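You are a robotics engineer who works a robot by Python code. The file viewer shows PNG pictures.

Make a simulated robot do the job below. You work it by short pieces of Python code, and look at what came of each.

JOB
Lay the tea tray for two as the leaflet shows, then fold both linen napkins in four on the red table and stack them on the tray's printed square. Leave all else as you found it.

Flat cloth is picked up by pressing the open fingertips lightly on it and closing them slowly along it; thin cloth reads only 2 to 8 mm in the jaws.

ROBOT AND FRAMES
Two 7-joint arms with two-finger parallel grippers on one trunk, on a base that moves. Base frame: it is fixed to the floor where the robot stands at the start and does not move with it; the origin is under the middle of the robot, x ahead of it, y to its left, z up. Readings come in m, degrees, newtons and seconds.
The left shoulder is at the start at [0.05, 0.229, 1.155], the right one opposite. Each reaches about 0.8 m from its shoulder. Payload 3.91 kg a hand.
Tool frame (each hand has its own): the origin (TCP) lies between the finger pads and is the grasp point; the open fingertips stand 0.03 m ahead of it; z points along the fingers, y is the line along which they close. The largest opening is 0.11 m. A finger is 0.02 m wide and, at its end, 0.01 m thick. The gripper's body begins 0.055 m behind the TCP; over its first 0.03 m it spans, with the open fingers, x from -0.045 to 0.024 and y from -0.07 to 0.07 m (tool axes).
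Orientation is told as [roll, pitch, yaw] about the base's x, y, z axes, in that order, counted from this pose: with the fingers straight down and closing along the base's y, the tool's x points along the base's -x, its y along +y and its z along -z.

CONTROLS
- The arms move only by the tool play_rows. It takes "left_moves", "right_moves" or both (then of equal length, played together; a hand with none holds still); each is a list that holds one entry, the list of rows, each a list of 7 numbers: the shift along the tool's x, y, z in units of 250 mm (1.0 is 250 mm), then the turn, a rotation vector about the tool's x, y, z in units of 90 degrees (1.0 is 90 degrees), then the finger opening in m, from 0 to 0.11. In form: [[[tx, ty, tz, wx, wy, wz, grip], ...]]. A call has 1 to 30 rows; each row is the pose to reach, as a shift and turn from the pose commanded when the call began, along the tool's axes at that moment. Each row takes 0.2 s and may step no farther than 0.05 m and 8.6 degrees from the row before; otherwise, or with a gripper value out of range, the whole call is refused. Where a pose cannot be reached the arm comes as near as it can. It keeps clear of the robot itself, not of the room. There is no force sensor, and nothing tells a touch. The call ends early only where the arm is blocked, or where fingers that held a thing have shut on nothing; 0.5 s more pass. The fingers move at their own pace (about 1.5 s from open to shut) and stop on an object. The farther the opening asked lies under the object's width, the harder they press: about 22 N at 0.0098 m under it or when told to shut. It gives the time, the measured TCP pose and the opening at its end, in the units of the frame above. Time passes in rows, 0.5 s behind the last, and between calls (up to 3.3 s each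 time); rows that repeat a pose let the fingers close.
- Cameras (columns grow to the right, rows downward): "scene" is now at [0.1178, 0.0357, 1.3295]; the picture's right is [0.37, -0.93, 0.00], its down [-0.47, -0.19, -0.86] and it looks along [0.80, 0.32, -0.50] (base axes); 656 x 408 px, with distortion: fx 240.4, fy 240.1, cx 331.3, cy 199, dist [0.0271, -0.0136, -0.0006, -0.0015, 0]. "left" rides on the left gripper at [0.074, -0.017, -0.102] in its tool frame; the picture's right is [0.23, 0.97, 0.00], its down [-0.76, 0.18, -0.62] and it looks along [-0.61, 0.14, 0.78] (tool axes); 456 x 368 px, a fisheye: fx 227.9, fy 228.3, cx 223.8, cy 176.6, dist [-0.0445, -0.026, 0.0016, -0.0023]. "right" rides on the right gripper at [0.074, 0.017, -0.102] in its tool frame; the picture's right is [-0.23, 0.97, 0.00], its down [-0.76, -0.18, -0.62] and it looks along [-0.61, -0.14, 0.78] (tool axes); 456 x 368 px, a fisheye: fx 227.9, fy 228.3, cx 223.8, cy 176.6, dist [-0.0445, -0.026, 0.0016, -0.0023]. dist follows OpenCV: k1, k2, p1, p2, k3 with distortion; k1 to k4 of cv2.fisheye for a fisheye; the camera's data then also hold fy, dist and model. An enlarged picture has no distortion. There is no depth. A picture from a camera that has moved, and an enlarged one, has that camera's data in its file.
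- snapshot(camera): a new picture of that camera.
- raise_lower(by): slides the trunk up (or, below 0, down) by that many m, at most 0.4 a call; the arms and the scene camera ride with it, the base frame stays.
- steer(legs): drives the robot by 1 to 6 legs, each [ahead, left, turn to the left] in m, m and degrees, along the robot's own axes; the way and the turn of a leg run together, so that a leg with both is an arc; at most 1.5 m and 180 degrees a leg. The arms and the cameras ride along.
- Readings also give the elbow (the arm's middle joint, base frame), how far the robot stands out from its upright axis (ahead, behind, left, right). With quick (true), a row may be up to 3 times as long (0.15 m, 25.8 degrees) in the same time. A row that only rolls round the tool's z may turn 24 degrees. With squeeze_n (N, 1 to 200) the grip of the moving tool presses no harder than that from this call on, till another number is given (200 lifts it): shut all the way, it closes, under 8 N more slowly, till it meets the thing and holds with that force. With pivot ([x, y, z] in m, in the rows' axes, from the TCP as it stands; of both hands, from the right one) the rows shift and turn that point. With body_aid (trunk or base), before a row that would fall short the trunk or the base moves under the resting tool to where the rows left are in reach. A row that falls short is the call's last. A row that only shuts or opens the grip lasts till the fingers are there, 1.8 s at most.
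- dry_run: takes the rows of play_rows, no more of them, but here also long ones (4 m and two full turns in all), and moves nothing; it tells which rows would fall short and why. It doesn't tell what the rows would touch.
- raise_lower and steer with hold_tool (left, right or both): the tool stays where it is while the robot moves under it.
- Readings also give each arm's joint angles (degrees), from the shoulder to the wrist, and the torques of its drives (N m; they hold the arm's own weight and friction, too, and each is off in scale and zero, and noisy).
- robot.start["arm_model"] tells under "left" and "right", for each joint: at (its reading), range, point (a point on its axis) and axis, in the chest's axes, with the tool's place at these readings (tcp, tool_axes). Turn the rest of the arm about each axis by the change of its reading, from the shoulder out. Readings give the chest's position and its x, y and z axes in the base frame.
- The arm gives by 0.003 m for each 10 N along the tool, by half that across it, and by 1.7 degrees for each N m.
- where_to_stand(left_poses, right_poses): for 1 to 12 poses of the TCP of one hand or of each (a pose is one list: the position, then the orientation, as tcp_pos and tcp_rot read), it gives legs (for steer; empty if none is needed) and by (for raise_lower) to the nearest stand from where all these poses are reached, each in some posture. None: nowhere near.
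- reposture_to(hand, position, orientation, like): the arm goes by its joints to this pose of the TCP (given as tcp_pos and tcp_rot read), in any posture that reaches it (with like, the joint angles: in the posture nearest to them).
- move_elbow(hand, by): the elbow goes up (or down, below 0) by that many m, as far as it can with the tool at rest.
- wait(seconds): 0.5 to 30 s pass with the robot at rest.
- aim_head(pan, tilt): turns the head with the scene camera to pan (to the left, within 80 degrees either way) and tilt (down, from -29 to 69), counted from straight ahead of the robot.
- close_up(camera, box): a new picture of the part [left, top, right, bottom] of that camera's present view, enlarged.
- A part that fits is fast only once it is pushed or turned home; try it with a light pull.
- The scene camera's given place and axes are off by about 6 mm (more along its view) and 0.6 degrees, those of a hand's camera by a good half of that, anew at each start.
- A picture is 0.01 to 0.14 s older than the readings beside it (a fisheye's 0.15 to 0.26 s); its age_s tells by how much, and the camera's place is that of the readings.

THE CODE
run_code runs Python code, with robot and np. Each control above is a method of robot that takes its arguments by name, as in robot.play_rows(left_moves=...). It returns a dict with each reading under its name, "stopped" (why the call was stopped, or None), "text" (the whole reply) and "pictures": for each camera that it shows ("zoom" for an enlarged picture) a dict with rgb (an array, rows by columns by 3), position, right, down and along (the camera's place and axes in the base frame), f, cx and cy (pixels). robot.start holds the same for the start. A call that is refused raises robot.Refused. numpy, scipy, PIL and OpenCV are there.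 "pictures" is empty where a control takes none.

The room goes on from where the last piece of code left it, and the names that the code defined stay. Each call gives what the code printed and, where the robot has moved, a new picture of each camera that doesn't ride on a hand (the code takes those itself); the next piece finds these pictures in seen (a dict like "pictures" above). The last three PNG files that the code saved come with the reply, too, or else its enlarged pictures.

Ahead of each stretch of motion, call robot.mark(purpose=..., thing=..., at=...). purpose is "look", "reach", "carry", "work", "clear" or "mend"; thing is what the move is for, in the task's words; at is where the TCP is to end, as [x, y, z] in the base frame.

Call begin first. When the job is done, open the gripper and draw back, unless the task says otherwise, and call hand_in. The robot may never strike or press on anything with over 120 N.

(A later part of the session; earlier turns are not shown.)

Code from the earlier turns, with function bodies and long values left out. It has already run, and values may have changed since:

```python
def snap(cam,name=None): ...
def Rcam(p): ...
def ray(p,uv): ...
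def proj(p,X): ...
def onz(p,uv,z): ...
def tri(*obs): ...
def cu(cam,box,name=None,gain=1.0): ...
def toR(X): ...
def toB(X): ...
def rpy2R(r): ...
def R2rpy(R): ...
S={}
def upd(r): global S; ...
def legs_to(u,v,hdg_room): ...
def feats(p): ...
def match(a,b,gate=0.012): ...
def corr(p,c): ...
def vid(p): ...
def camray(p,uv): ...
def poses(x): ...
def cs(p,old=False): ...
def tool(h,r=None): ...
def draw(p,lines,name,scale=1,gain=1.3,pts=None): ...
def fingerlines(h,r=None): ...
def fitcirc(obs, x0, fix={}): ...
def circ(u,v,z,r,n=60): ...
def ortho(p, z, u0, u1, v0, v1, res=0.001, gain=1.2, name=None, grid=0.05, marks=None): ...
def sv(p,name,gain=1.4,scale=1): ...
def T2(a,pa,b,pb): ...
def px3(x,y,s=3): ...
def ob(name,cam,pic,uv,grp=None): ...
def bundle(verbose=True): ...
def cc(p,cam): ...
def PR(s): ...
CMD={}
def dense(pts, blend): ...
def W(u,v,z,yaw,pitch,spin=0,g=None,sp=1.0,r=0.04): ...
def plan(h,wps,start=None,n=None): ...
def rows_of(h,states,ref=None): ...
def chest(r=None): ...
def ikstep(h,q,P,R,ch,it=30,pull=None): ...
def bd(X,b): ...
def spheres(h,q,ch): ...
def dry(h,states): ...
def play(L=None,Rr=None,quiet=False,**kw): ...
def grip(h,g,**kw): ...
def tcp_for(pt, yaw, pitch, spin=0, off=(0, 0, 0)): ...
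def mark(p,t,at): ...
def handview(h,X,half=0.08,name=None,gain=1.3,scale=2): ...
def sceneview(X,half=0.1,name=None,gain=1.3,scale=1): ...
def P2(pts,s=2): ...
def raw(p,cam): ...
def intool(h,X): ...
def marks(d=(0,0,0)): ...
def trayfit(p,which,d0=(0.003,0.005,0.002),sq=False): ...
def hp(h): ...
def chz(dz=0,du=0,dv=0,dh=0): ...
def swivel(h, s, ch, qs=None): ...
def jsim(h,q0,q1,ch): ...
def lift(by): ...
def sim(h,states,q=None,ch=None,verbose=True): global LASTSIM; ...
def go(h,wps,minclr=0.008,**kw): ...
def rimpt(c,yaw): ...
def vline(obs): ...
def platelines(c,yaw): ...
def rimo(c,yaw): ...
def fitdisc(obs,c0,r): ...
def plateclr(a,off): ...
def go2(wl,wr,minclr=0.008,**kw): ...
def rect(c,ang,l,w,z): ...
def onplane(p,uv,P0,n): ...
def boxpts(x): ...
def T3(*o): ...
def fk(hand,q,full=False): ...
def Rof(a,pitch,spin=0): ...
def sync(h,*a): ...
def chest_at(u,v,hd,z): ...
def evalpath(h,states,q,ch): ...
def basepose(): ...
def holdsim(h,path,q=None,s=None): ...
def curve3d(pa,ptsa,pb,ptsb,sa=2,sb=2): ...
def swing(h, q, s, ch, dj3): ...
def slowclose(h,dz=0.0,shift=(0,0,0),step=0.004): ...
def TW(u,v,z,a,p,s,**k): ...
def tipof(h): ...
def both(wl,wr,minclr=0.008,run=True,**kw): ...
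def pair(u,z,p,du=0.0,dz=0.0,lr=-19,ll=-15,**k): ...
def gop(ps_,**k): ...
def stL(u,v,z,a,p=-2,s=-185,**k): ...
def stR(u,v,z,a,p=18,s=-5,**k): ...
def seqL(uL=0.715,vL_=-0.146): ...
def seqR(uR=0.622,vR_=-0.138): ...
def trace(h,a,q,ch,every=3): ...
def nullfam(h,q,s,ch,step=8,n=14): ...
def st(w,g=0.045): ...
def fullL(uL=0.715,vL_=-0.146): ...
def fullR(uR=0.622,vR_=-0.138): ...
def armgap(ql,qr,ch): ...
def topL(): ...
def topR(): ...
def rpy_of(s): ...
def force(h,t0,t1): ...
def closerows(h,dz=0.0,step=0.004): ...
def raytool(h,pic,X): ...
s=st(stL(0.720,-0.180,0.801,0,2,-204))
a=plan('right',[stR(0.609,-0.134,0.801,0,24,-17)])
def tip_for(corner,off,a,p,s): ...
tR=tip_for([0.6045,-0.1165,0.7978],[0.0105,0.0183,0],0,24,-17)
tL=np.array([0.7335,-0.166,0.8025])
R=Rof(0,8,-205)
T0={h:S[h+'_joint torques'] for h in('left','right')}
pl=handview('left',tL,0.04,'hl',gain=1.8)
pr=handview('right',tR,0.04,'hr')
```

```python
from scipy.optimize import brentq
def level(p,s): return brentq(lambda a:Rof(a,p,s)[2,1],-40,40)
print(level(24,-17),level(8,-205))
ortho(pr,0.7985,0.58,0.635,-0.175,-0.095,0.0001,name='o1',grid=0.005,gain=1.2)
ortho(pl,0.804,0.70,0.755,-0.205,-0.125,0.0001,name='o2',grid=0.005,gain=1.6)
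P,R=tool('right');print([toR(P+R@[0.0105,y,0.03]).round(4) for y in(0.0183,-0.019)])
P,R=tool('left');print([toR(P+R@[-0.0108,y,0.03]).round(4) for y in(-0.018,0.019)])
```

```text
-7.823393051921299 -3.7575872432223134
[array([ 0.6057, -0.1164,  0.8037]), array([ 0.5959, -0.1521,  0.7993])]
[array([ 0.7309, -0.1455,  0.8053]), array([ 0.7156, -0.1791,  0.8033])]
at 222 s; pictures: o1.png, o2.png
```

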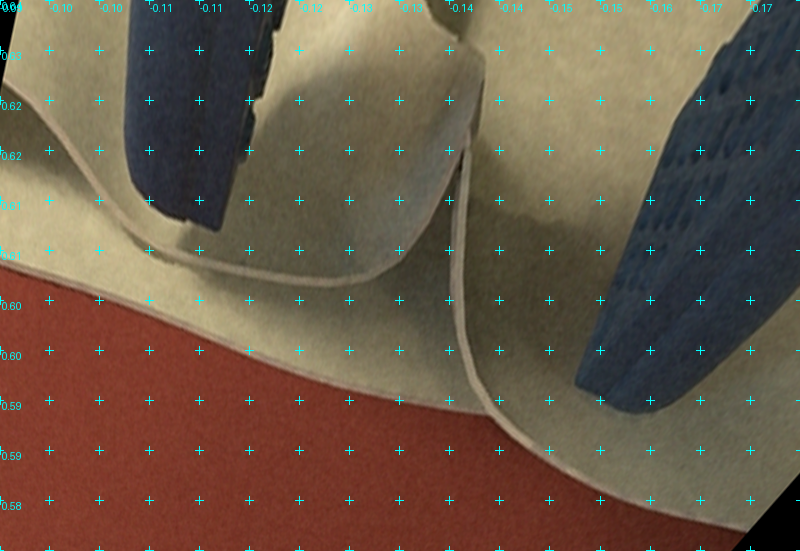

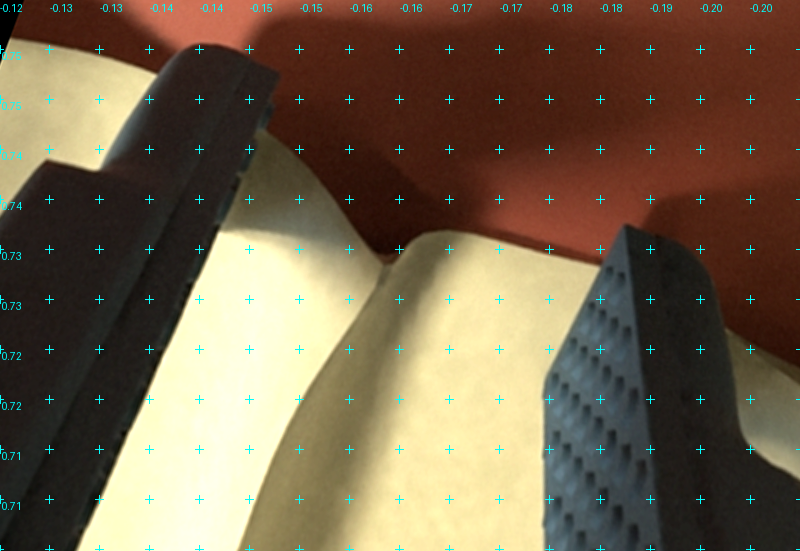

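```python
aR_=level(24,-17);aL_=level(8,-205)
cR=np.array([0.5957,-0.1521,0.7978]);tR=tip_for(cR,[0.0105,-0.019,0],aR_,24,-17)
tL=tip_for([0.7156,-0.1791,0.8013],[-0.0108,0.019,0],aL_,8,-205);print(tR,tL)
dn=np.array([np.cos(np.radians(17)),-np.sin(np.radians(17)),0])
sl=st(stL(*tL,aL_,8,-205),0.036);s1=st(stR(*tR,aR_,24,-17),0.036)
Lr=[(CMD['left']+sl)/2,sl,sl,sl,sl];Rr=[(CMD['right']+s1)/2,s1]+[s1+np.r_[dn*d,0,0,0,0] for d in(0.004,0.008,0.012)]
play(L=Lr,Rr=Rr)
for h in T0: print(h,tipof(h),force(h,T0[h],S[h+'_joint torques']).round(1))
pl=handview('left',tL,0.04,'hl',gain=1.8);pr=handview('right',tR,0.04,'hr')
ortho(pr,0.7985,0.58,0.635,-0.175,-0.095,0.0001,name='o1',grid=0.005,gain=1.2)
P,R=tool('right');print([toR(P+R@[0.0105,y,0.03]).round(4) for y in(0.0183,-0.019)])
```

```text
[ 0.6108 -0.1371  0.8023] [ 0.7334 -0.1665  0.803 ]
left tcp [ 0.7288 -0.1656  0.8341] err [-0.0003 -0.0011  0.0015] 0.3 w 0.0362 elb [0.61  0.091 1.169] [71.6, -5.6, -118.0, 36.7, 91.4, -54.4, -126.8]
right tcp [ 0.61   -0.1365  0.8309] err [-0.0002  0.      0.0015] 0.1 w 0.0355 elb [ 0.241 -0.178  0.981] [16.0, 3.7, -43.2, 88.5, 0.0, -76.4, 33.2]
left [ 0.7331 -0.1674  0.8045] [-1.4  1.3  6.5]
right [ 0.6222 -0.1406  0.8038] [-1.8 -0.7  3. ]
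[array([ 0.619 , -0.1203,  0.7993]), array([ 0.6071, -0.1556,  0.7993])]
at 223 s; pictures: scene, hl.png, hr.png, o1.png
```

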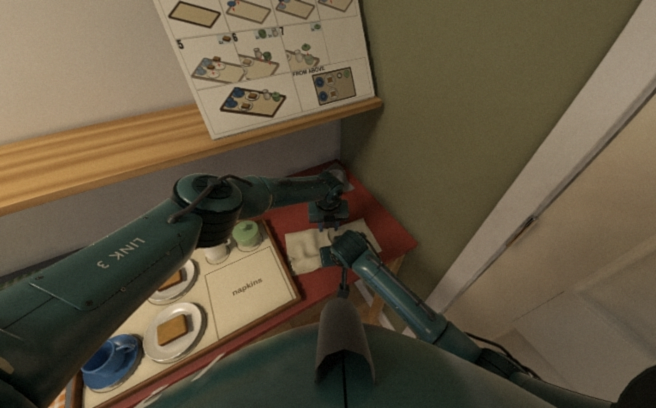

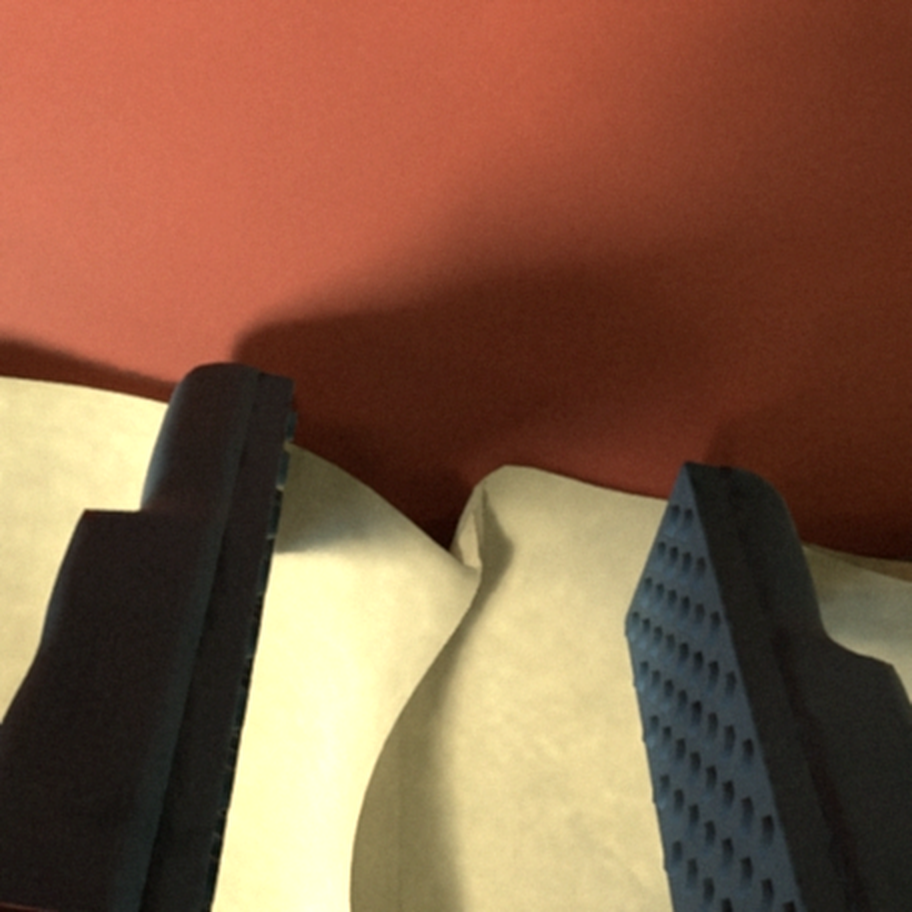

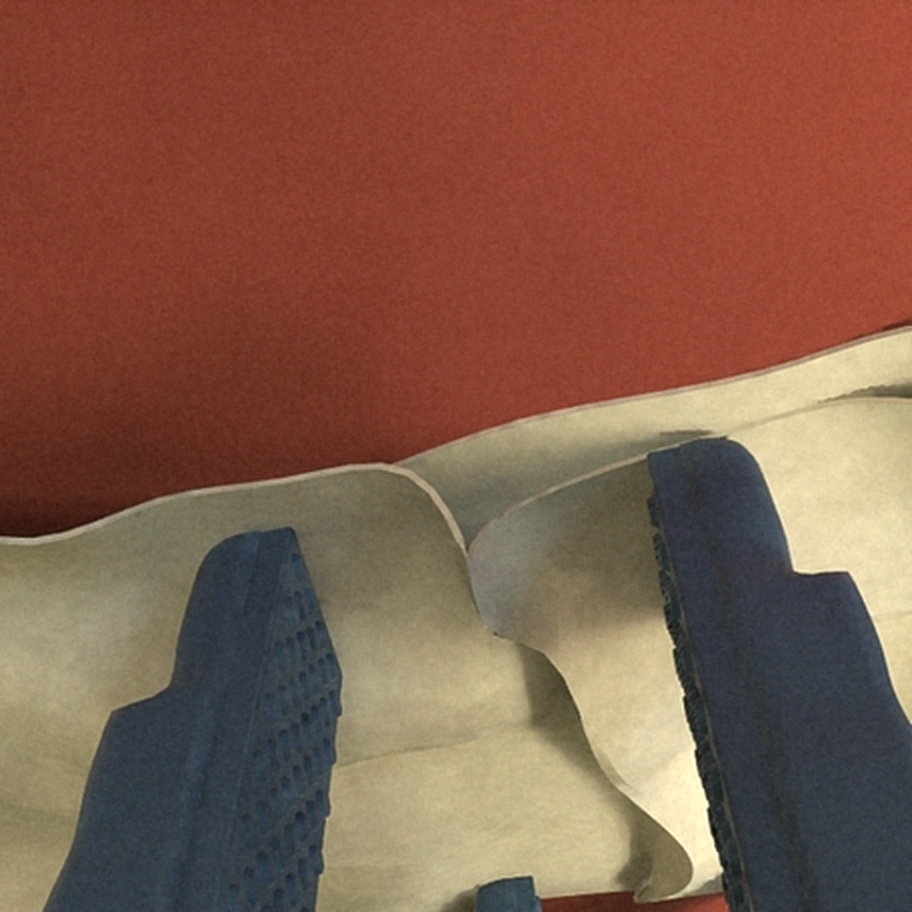

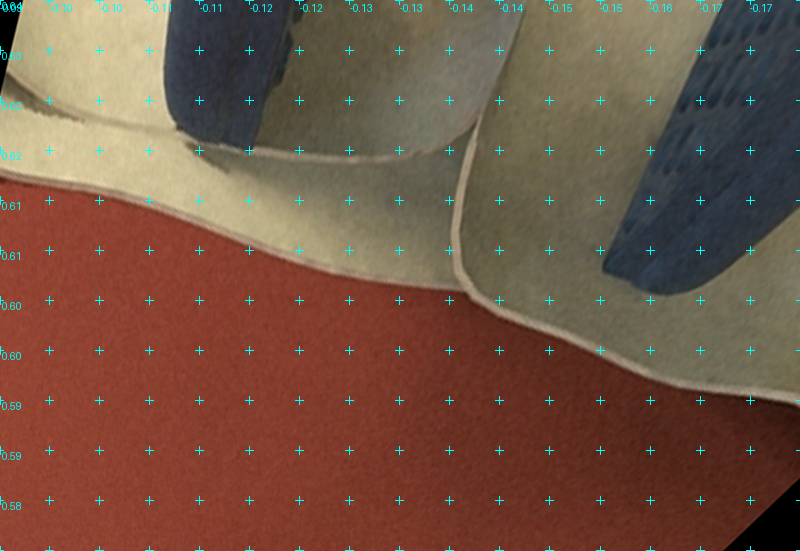

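```python
aR2=level(24,-10);cR=np.array([0.6065,-0.1554,0.7975]);tR=tip_for(cR,[0.0105,-0.0182,0],aR2,24,-10)
R=Rof(aR2,24,-10);print(tR,tR+toR(R@np.array([0.0105,0.0178,0])))
s1=st(stR(*tR,aR2,24,-10),0.036);up=np.r_[0,0,0.006,0,0,0,0]
play(Rr=[CMD['right']+up,s1+up,s1])
pr=handview('right',tR,0.04,'hr')
P,R=tool('right');print([toR(P+R@[0.0105,y,0.03]).round(4) for y in(0.0178,-0.0182)],force('right',T0['right'],S['right_joint torques']).round(1))
ortho(pr,0.7985,0.58,0.635,-0.175,-0.095,0.0001,name='o1',grid=0.005,gain=1.2)
```

```text
[ 0.6193 -0.1393  0.8018] [ 0.6133 -0.1201  0.7975]
right tcp [ 0.6075 -0.1369  0.8308] err [0.0003 0.0001 0.0016] 0.3 w 0.0355 elb [ 0.238 -0.191  0.983] [16.8, 6.1, -43.7, 89.5, 5.7, -75.2, 25.8]
[array([ 0.6137, -0.1198,  0.7992]), array([ 0.607 , -0.1552,  0.7991])] [-1.6 -0.3  3.6]
at 224 s; pictures: scene, hr.png, o1.png
```

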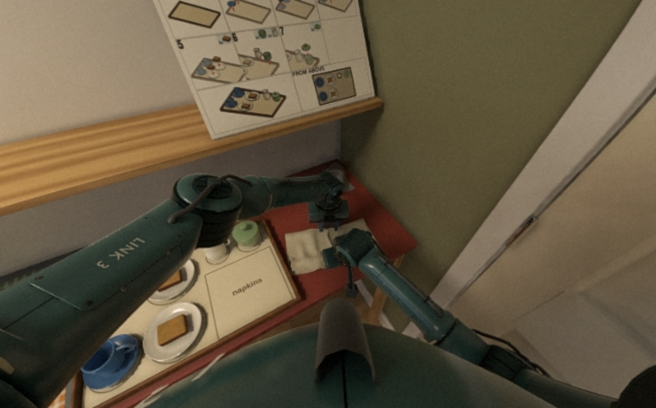

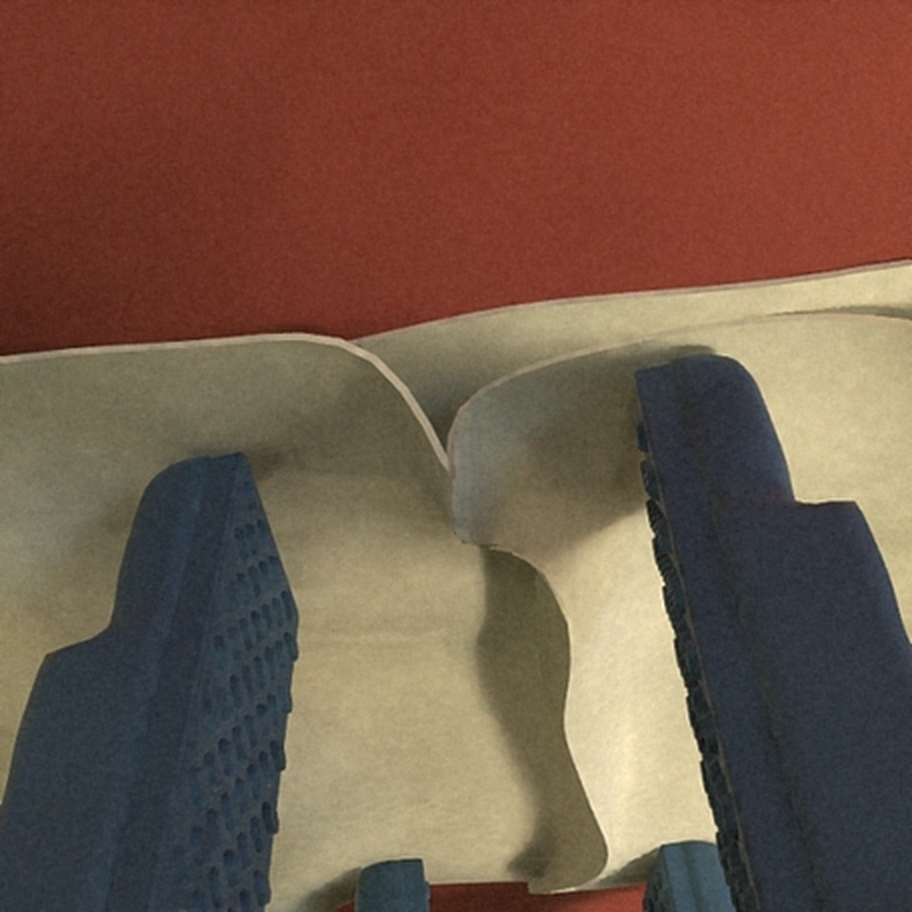

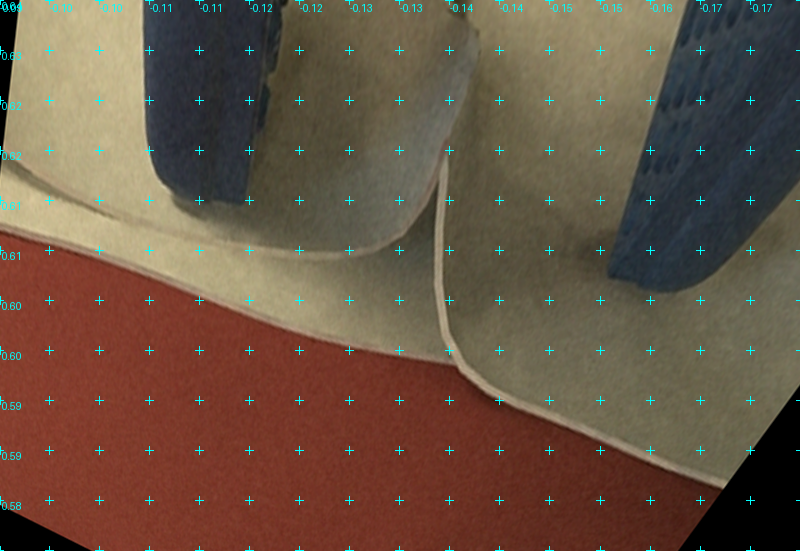

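```python
def pinchrows(h,toward=None,dz=0.0,step=0.004):
    # even closing; 'toward' = room direction of the finger that stays put
    s=CMD[h].copy();g0=s[6];ws=list(np.arange(g0-step,0.0159,-step))+[0.0128,0.0];y=toR(Rof(*s[3:6])[:,1]);y[2]=0;y/=np.linalg.norm(y)
    d=np.zeros(3) if toward is None else y*np.sign(y@np.array(toward));rows=[]
    for i,w in enumerate(ws):
        x=s.copy();x[2]+=dz;f=min(g0-0.004,g0-w+step*0.5)/2;x[:3]+=d*f;x[6]=w
        if toward is None: x[2]+=0.0002*(i%2)
        rows.append(x)
    return rows
mark('work','beige linen napkin',CMD['right'])
play(L=pinchrows('left',[0,-1,0]),Rr=pinchrows('right',[0,-1,0],dz=-0.0004))
print(S['t'])
z=sceneview([0.67,-0.14,0.8],0.14,'z1',1.2,2)
pl=handview('left',tipof('left'),0.05,'hl',gain=1.8);pr=handview('right',tipof('right'),0.05,'hr')
```

```text
left tcp [ 0.723  -0.1792  0.8347] err [ 0.0007 -0.0002  0.0021] 0.3 w 0.005 elb [0.595 0.077 1.163] [70.0, -9.3, -116.7, 30.7, 91.8, -55.7, -129.5]
right tcp [ 0.6046 -0.1516  0.8304] err [0.0005 0.0011 0.0016] 0.4 w 0.0025 elb [ 0.234 -0.2    0.984] [16.8, 7.9, -42.6, 90.1, 7.3, -74.6, 24.5]
226.2
at 226 s; pictures: scene, z1.png, hl.png, hr.png
```

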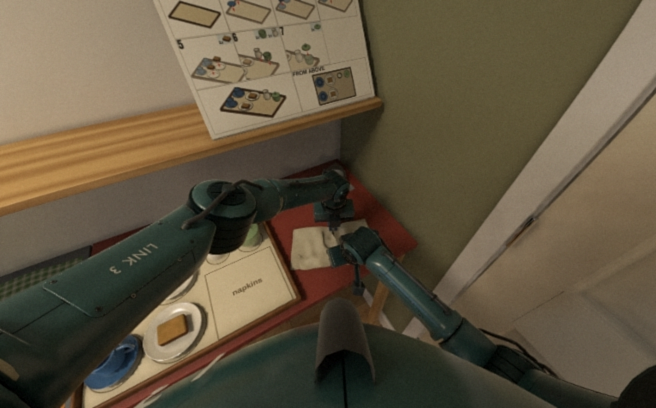

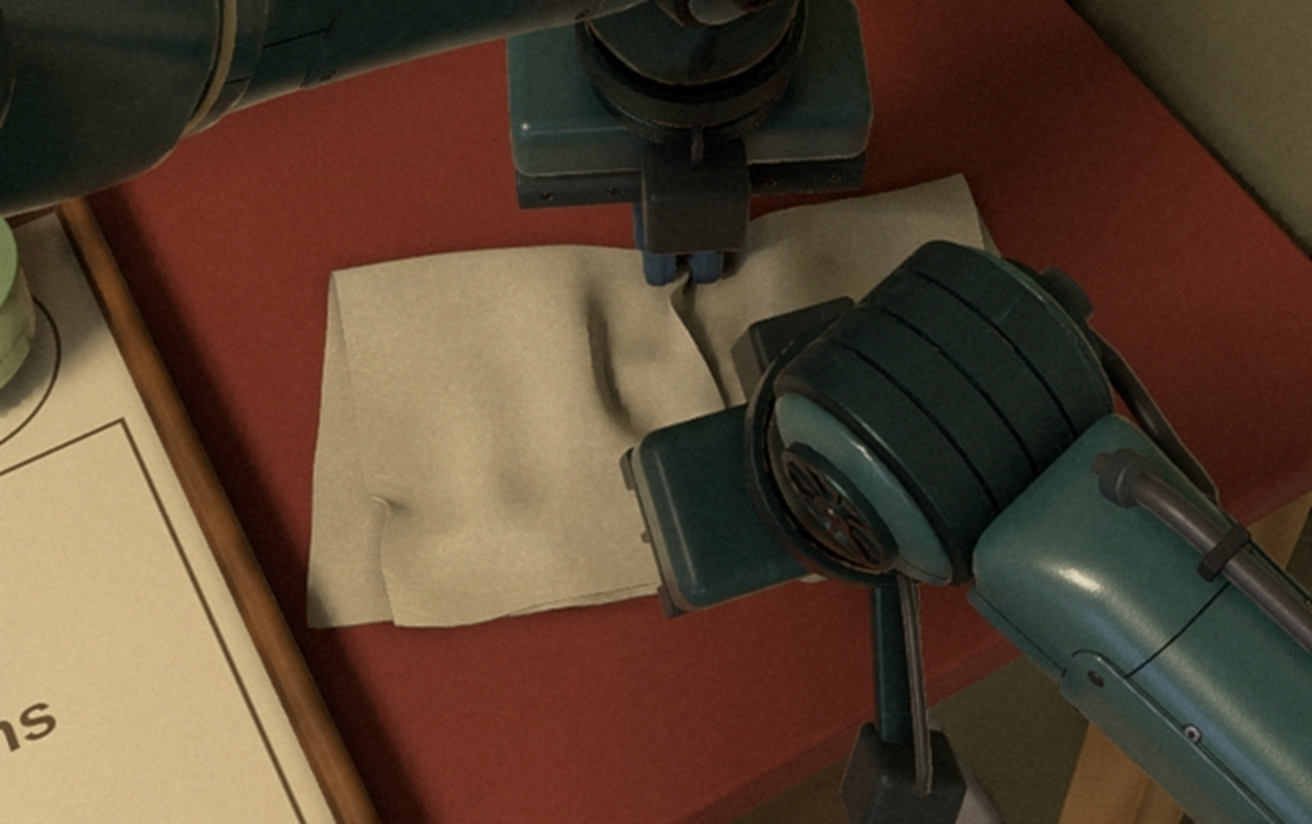

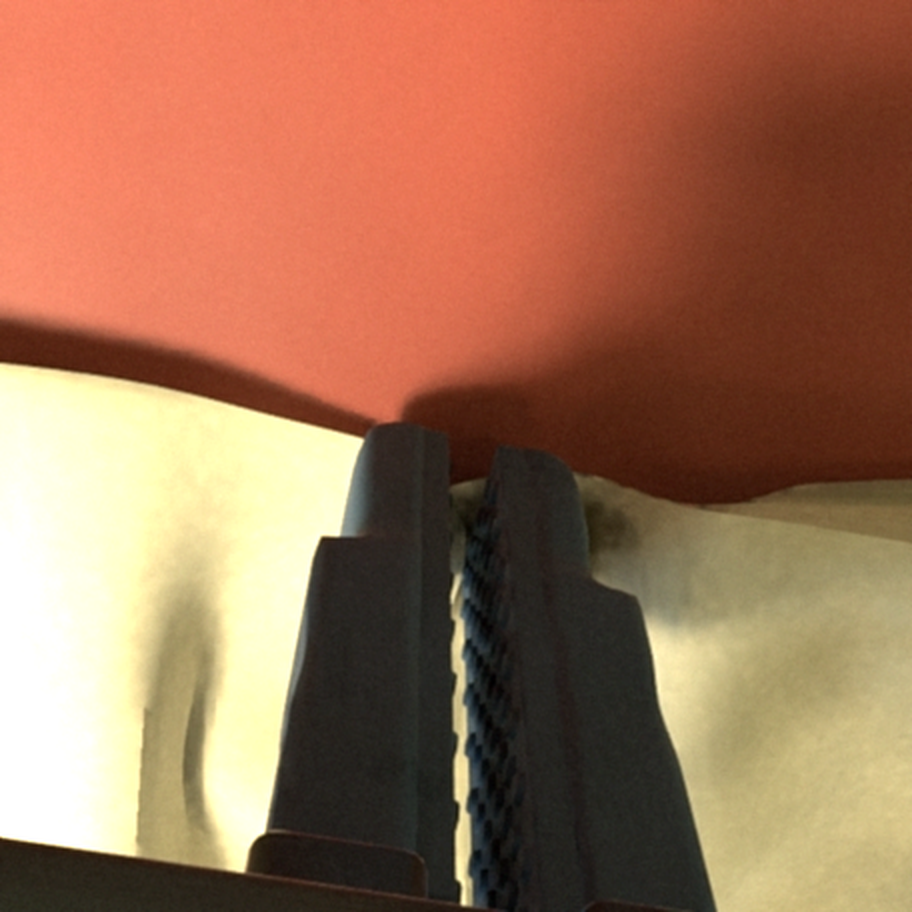

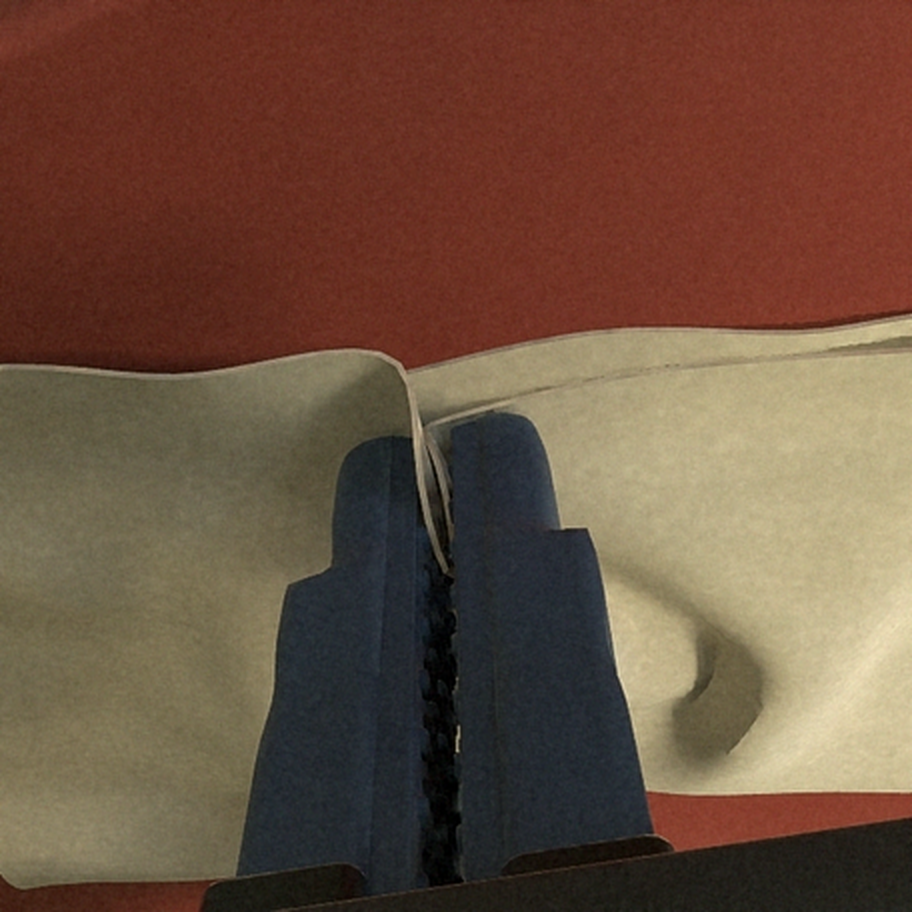

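```python
P,R=tool('right');c=toR(P+R@[0.0105,0,0.024])
pr=handview('right',c,0.02,'hr',gain=1.8)
ortho(hp('right'),0.799,0.53,0.80,-0.34,0.06,0.0005,name='o3')
z=sceneview([0.67,-0.14,0.8],0.14)
ortho(z,0.799,0.53,0.80,-0.34,0.06,0.0005,name='o1')
```

```text
at 226 s; pictures: hr.png, o3.png, o1.png
```

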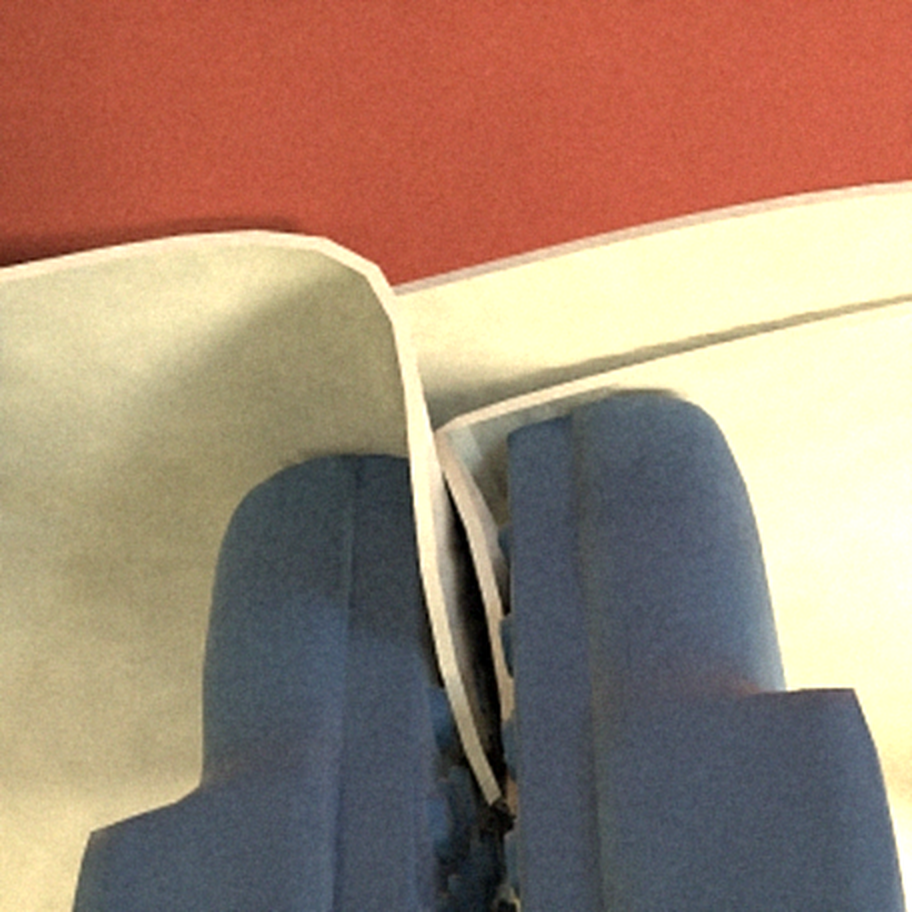

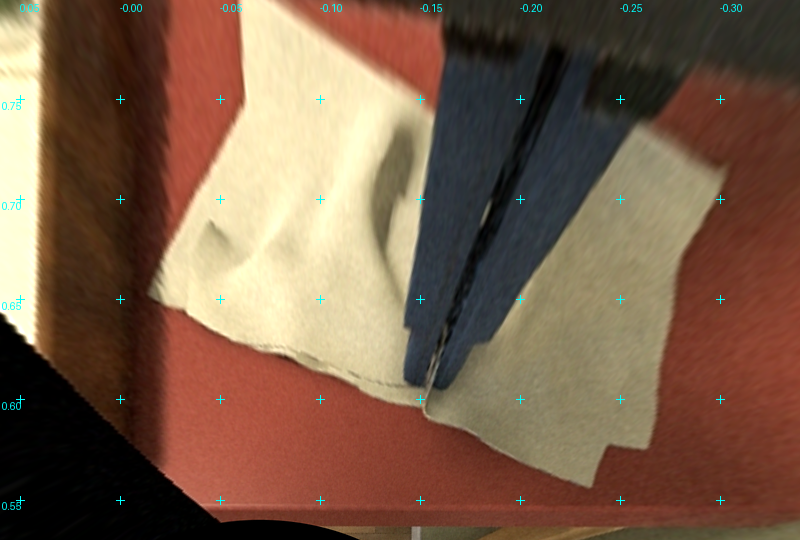

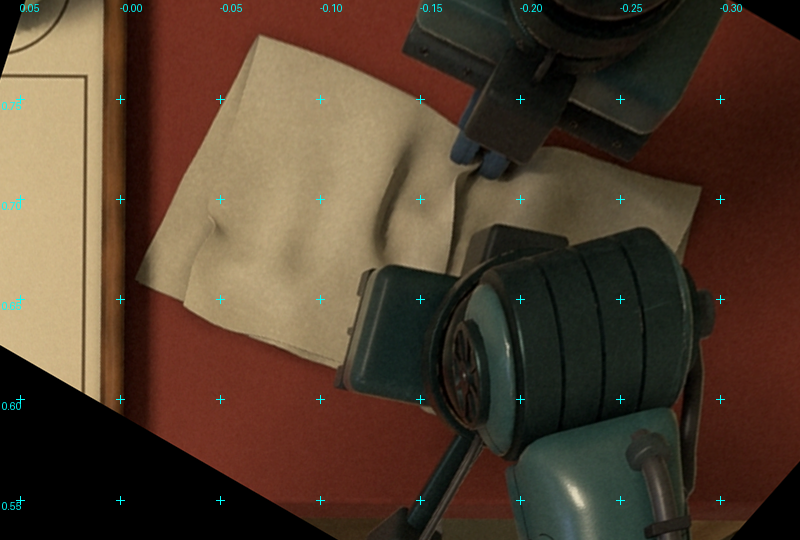

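```python
mark('mend','beige linen napkin',[0.61,-0.135,0.84])
s0=CMD['right'].copy();back=np.array([0.97,-0.23,0])*0.014;y=np.array([np.sin(np.radians(14)),np.cos(np.radians(14)),0])
def sh(s,d,g=None):
    x=s.copy();x[:3]+=d
    if g is not None: x[6]=g
    return x
Z=np.array([0,0,1.0])
rows=[sh(s0,Z*0.007),sh(s0,Z*0.008+back*0.5),sh(s0,Z*0.007+back),sh(s0,Z*0.001+back)]
for g in(0.014,0.022,0.030,0.038,0.046): rows.append(sh(s0,Z*0.001+back+y*0.013*g/0.046,g))
rows+=[sh(s0,Z*0.001+back+y*0.0135,0.046),sh(s0,Z*0.016+back+y*0.0135,0.046)]
play(Rr=rows)
pr=handview('right',tipof('right')-Z*0.01,0.05,'hr')
ortho(pr,0.7985,0.575,0.645,-0.19,-0.08,0.000125,name='o1',grid=0.01,gain=1.2)
ortho(hp('right'),0.799,0.53,0.80,-0.34,0.06,0.0005,name='o3')
P,R=tool('right');print([toR(P+R@[0.0105,y_,0.03]).round(4) for y_ in(0.023,-0.023)],S['left_gripper_width'])
```

```text
right tcp [ 0.6213 -0.1422  0.8452] err [0.0003 0.0006 0.0004] 0.3 w 0.0455 elb [ 0.251 -0.193  0.987] [19.2, 5.1, -42.8, 88.7, 6.6, -77.0, 24.7]
[array([ 0.6285, -0.1202,  0.8136]), array([ 0.6199, -0.1654,  0.8136])] 0.005
at 229 s; pictures: scene, hr.png, o1.png, o3.png
```

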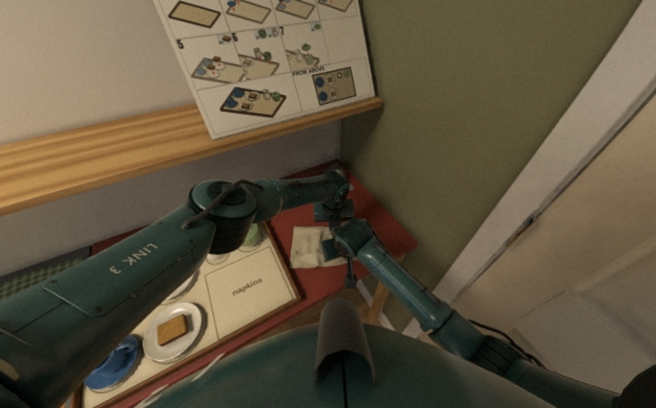

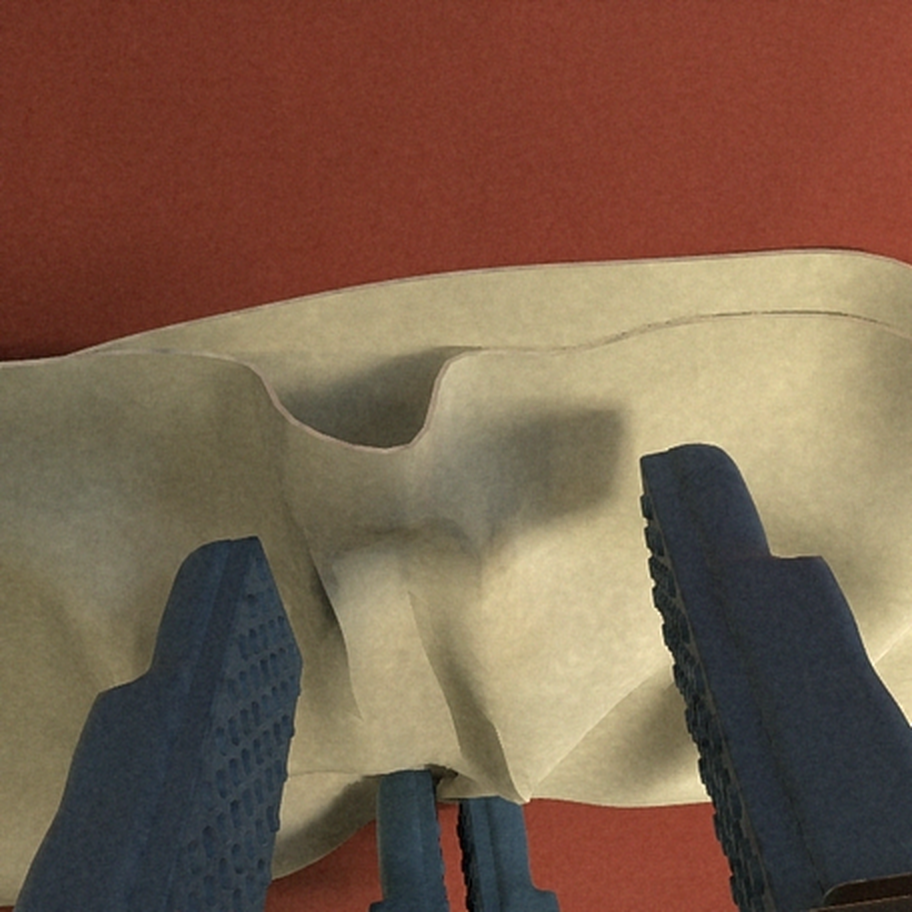

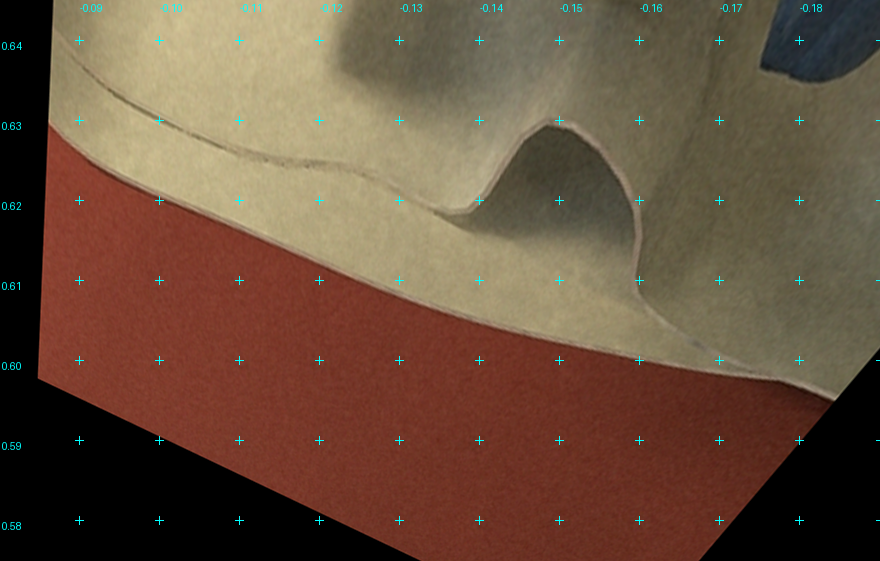

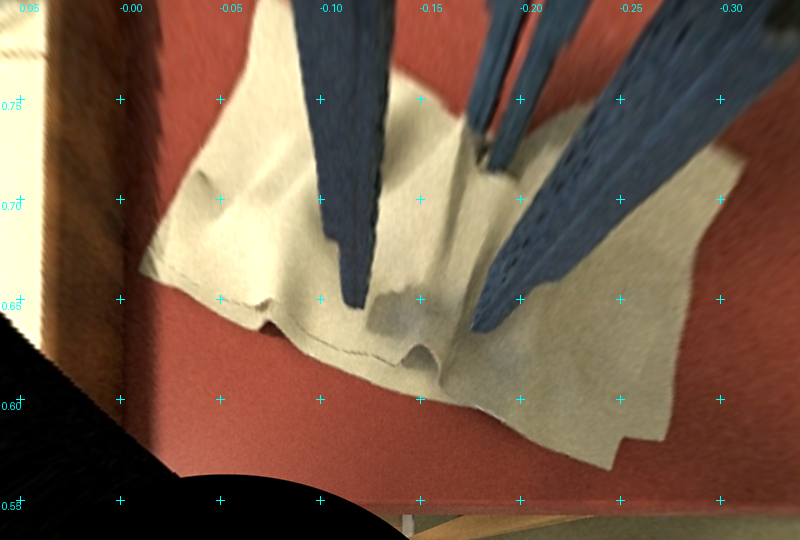

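```python
aR2=level(26,-18);tR=tip_for([0.6113,-0.136,0.7965],[0.0105,0,0],aR2,26,-18)
go('right',[stR(tR[0],tR[1],tR[2]+0.011,aR2,26,-18,g=0.04,r=0.005,sp=0.5),stR(*tR,aR2,26,-18,sp=0.25)])
pr=handview('right',tipof('right'),0.04,'hr')
P,R=tool('right');print([toR(P+R@[0.0105,y_,0.03]).round(4) for y_ in(0.02,-0.02)],force('right',T0['right'],S['right_joint torques']).round(1))
```

```text
right n 5 err 0.0001 margin 27 q [ 14.   4. -43.  89.  -3. -75.  35.] elbow [ 0.233 -0.173  0.978] {}
right tcp [ 0.6075 -0.1338  0.8305] err [0.0004 0.0006 0.0025] 0.4 w 0.0395 elb [ 0.233 -0.176  0.98 ] [14.5, 4.2, -44.0, 89.6, -2.7, -74.3, 36.1]
[array([ 0.6188, -0.1165,  0.7992]), array([ 0.6051, -0.1541,  0.799 ])] [-3.  -0.7  6.3]
at 230 s; pictures: scene, hr.png
```

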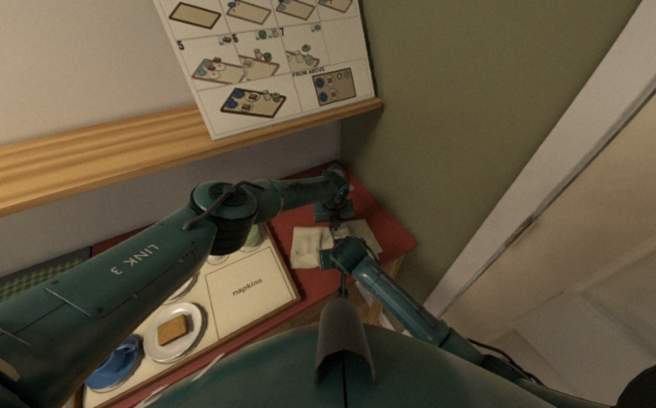

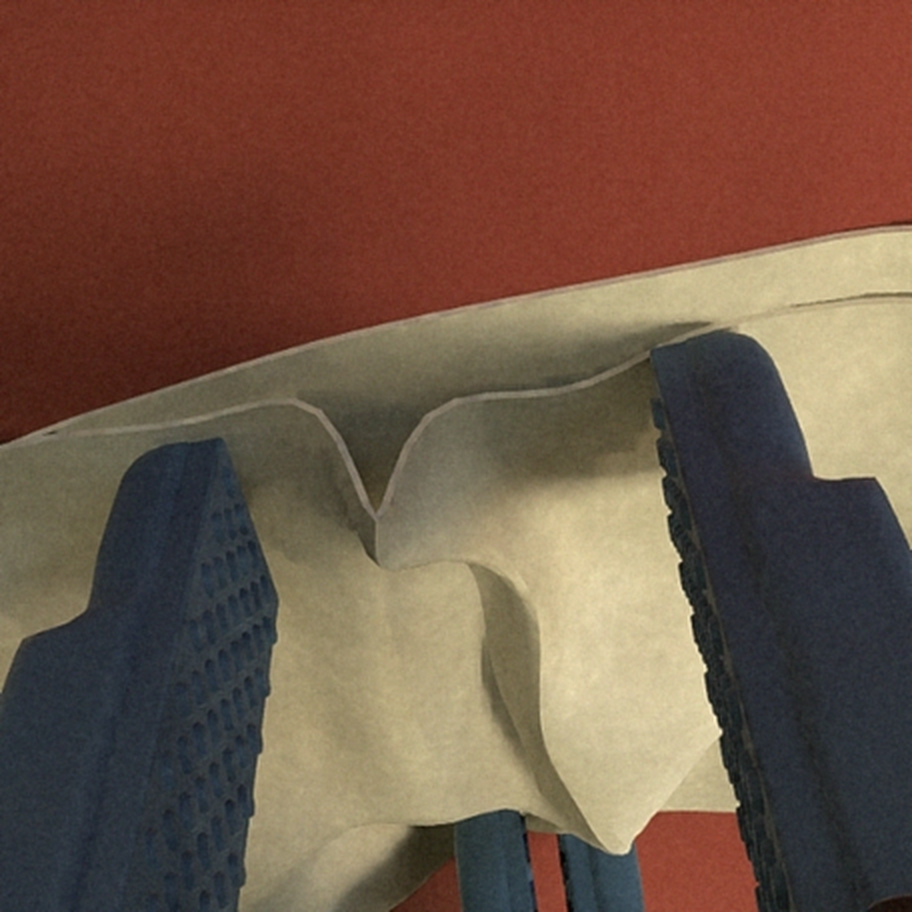

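```python
ortho(pr,0.7985,0.59,0.64,-0.175,-0.095,0.0001,name='o1',grid=0.005,gain=1.2)
s0=CMD['right'].copy();dn=np.array([np.cos(np.radians(18)),-np.sin(np.radians(18)),0])
rows=[sh(s0,Z*0.014),sh(s0,Z*0.014-dn*0.015),sh(s0,Z*0.005-dn*0.015),sh(s0,Z*0.0035-dn*0.009),sh(s0,Z*0.0035-dn*0.0045),sh(s0,-Z*0.0005-dn*0.0045)]
play(Rr=rows)
pr=handview('right',tipof('right'),0.04,'hr')
P,R=tool('right');print([toR(P+R@[0.0105,y_,0.03]).round(4) for y_ in(0.02,-0.02)],force('right',T0['right'],S['right_joint torques']).round(1))
```

```text
right tcp [ 0.6035 -0.1331  0.8301] err [0.0007 0.     0.0026] 0.4 w 0.0395 elb [ 0.229 -0.176  0.979] [13.8, 4.4, -43.9, 90.4, -3.0, -74.5, 36.0]
[array([ 0.6148, -0.1157,  0.7988]), array([ 0.6011, -0.1533,  0.7986])] [-5.7 -1.2  9.6]
at 232 s; pictures: scene, o1.png, hr.png
```

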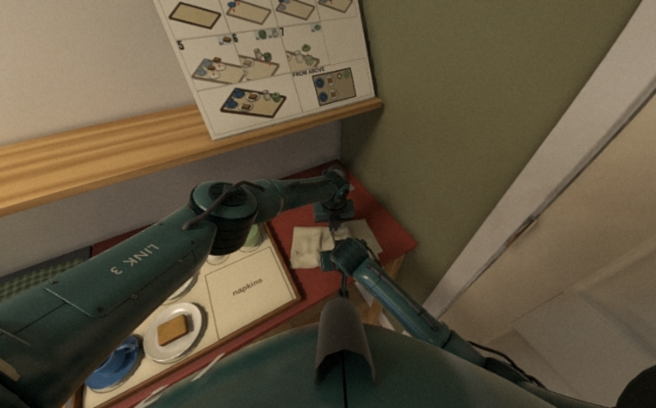

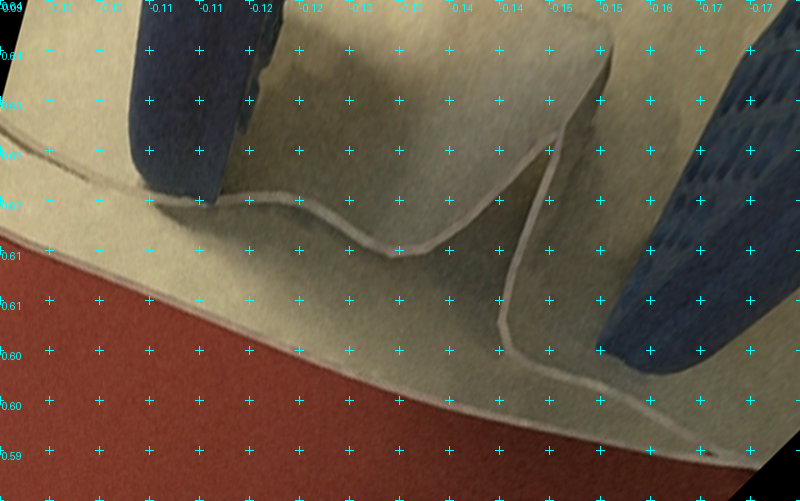

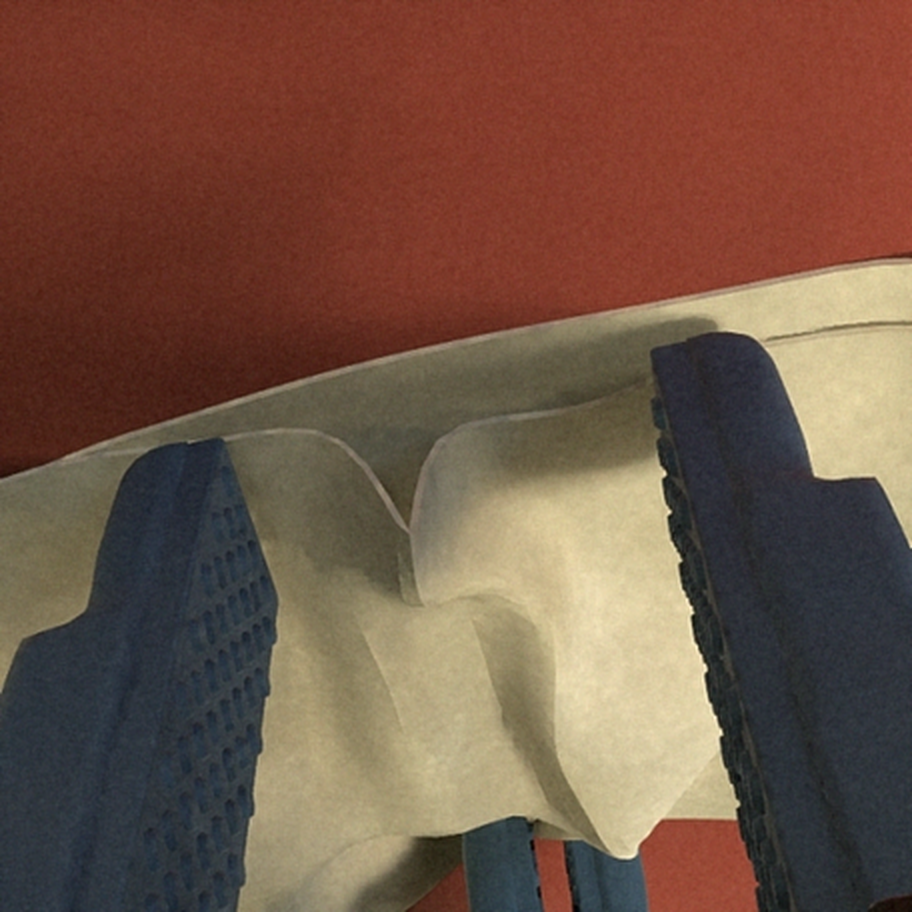

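```python
mark('work','beige linen napkin',CMD['right'])
P,R=PR(CMD['right']);c=toR(P+R@[0.0105,-0.02,0.03]);c[2]+=0.0008;print(c)
rows=[]
for g,ge,da in[(0.04,0.04,-2),(0.036,0.034,-2.2),(0.032,0.030,-2.4),(0.028,0.026,-2.7),(0.024,0.022,-3),(0.020,0.018,-3.4),(0.016,0.014,-3.8),(0.0128,0.009,-4),(0.0,0.005,-4)]:
    t=tip_for(c,[0.0105,-ge/2,0],aR2+da,26,-18);rows.append(st(stR(*t,aR2+da,26,-18),g))
play(Rr=rows)
P,R=tool('right');pr=handview('right',toR(P+R@[0.0105,0,0.024]),0.03,'hr',gain=1.6)
ortho(hp('right'),0.799,0.53,0.80,-0.34,0.06,0.0005,name='o3')
```

```text
[ 0.6001 -0.1534  0.7968]
right tcp [ 0.5981 -0.1465  0.8309] err [0.0012 0.0009 0.0029] 0.6 w 0.0047 elb [ 0.225 -0.177  0.978] [13.3, 5.1, -44.3, 91.1, -7.1, -75.6, 37.6]
at 234 s; pictures: scene, hr.png, o3.png
```

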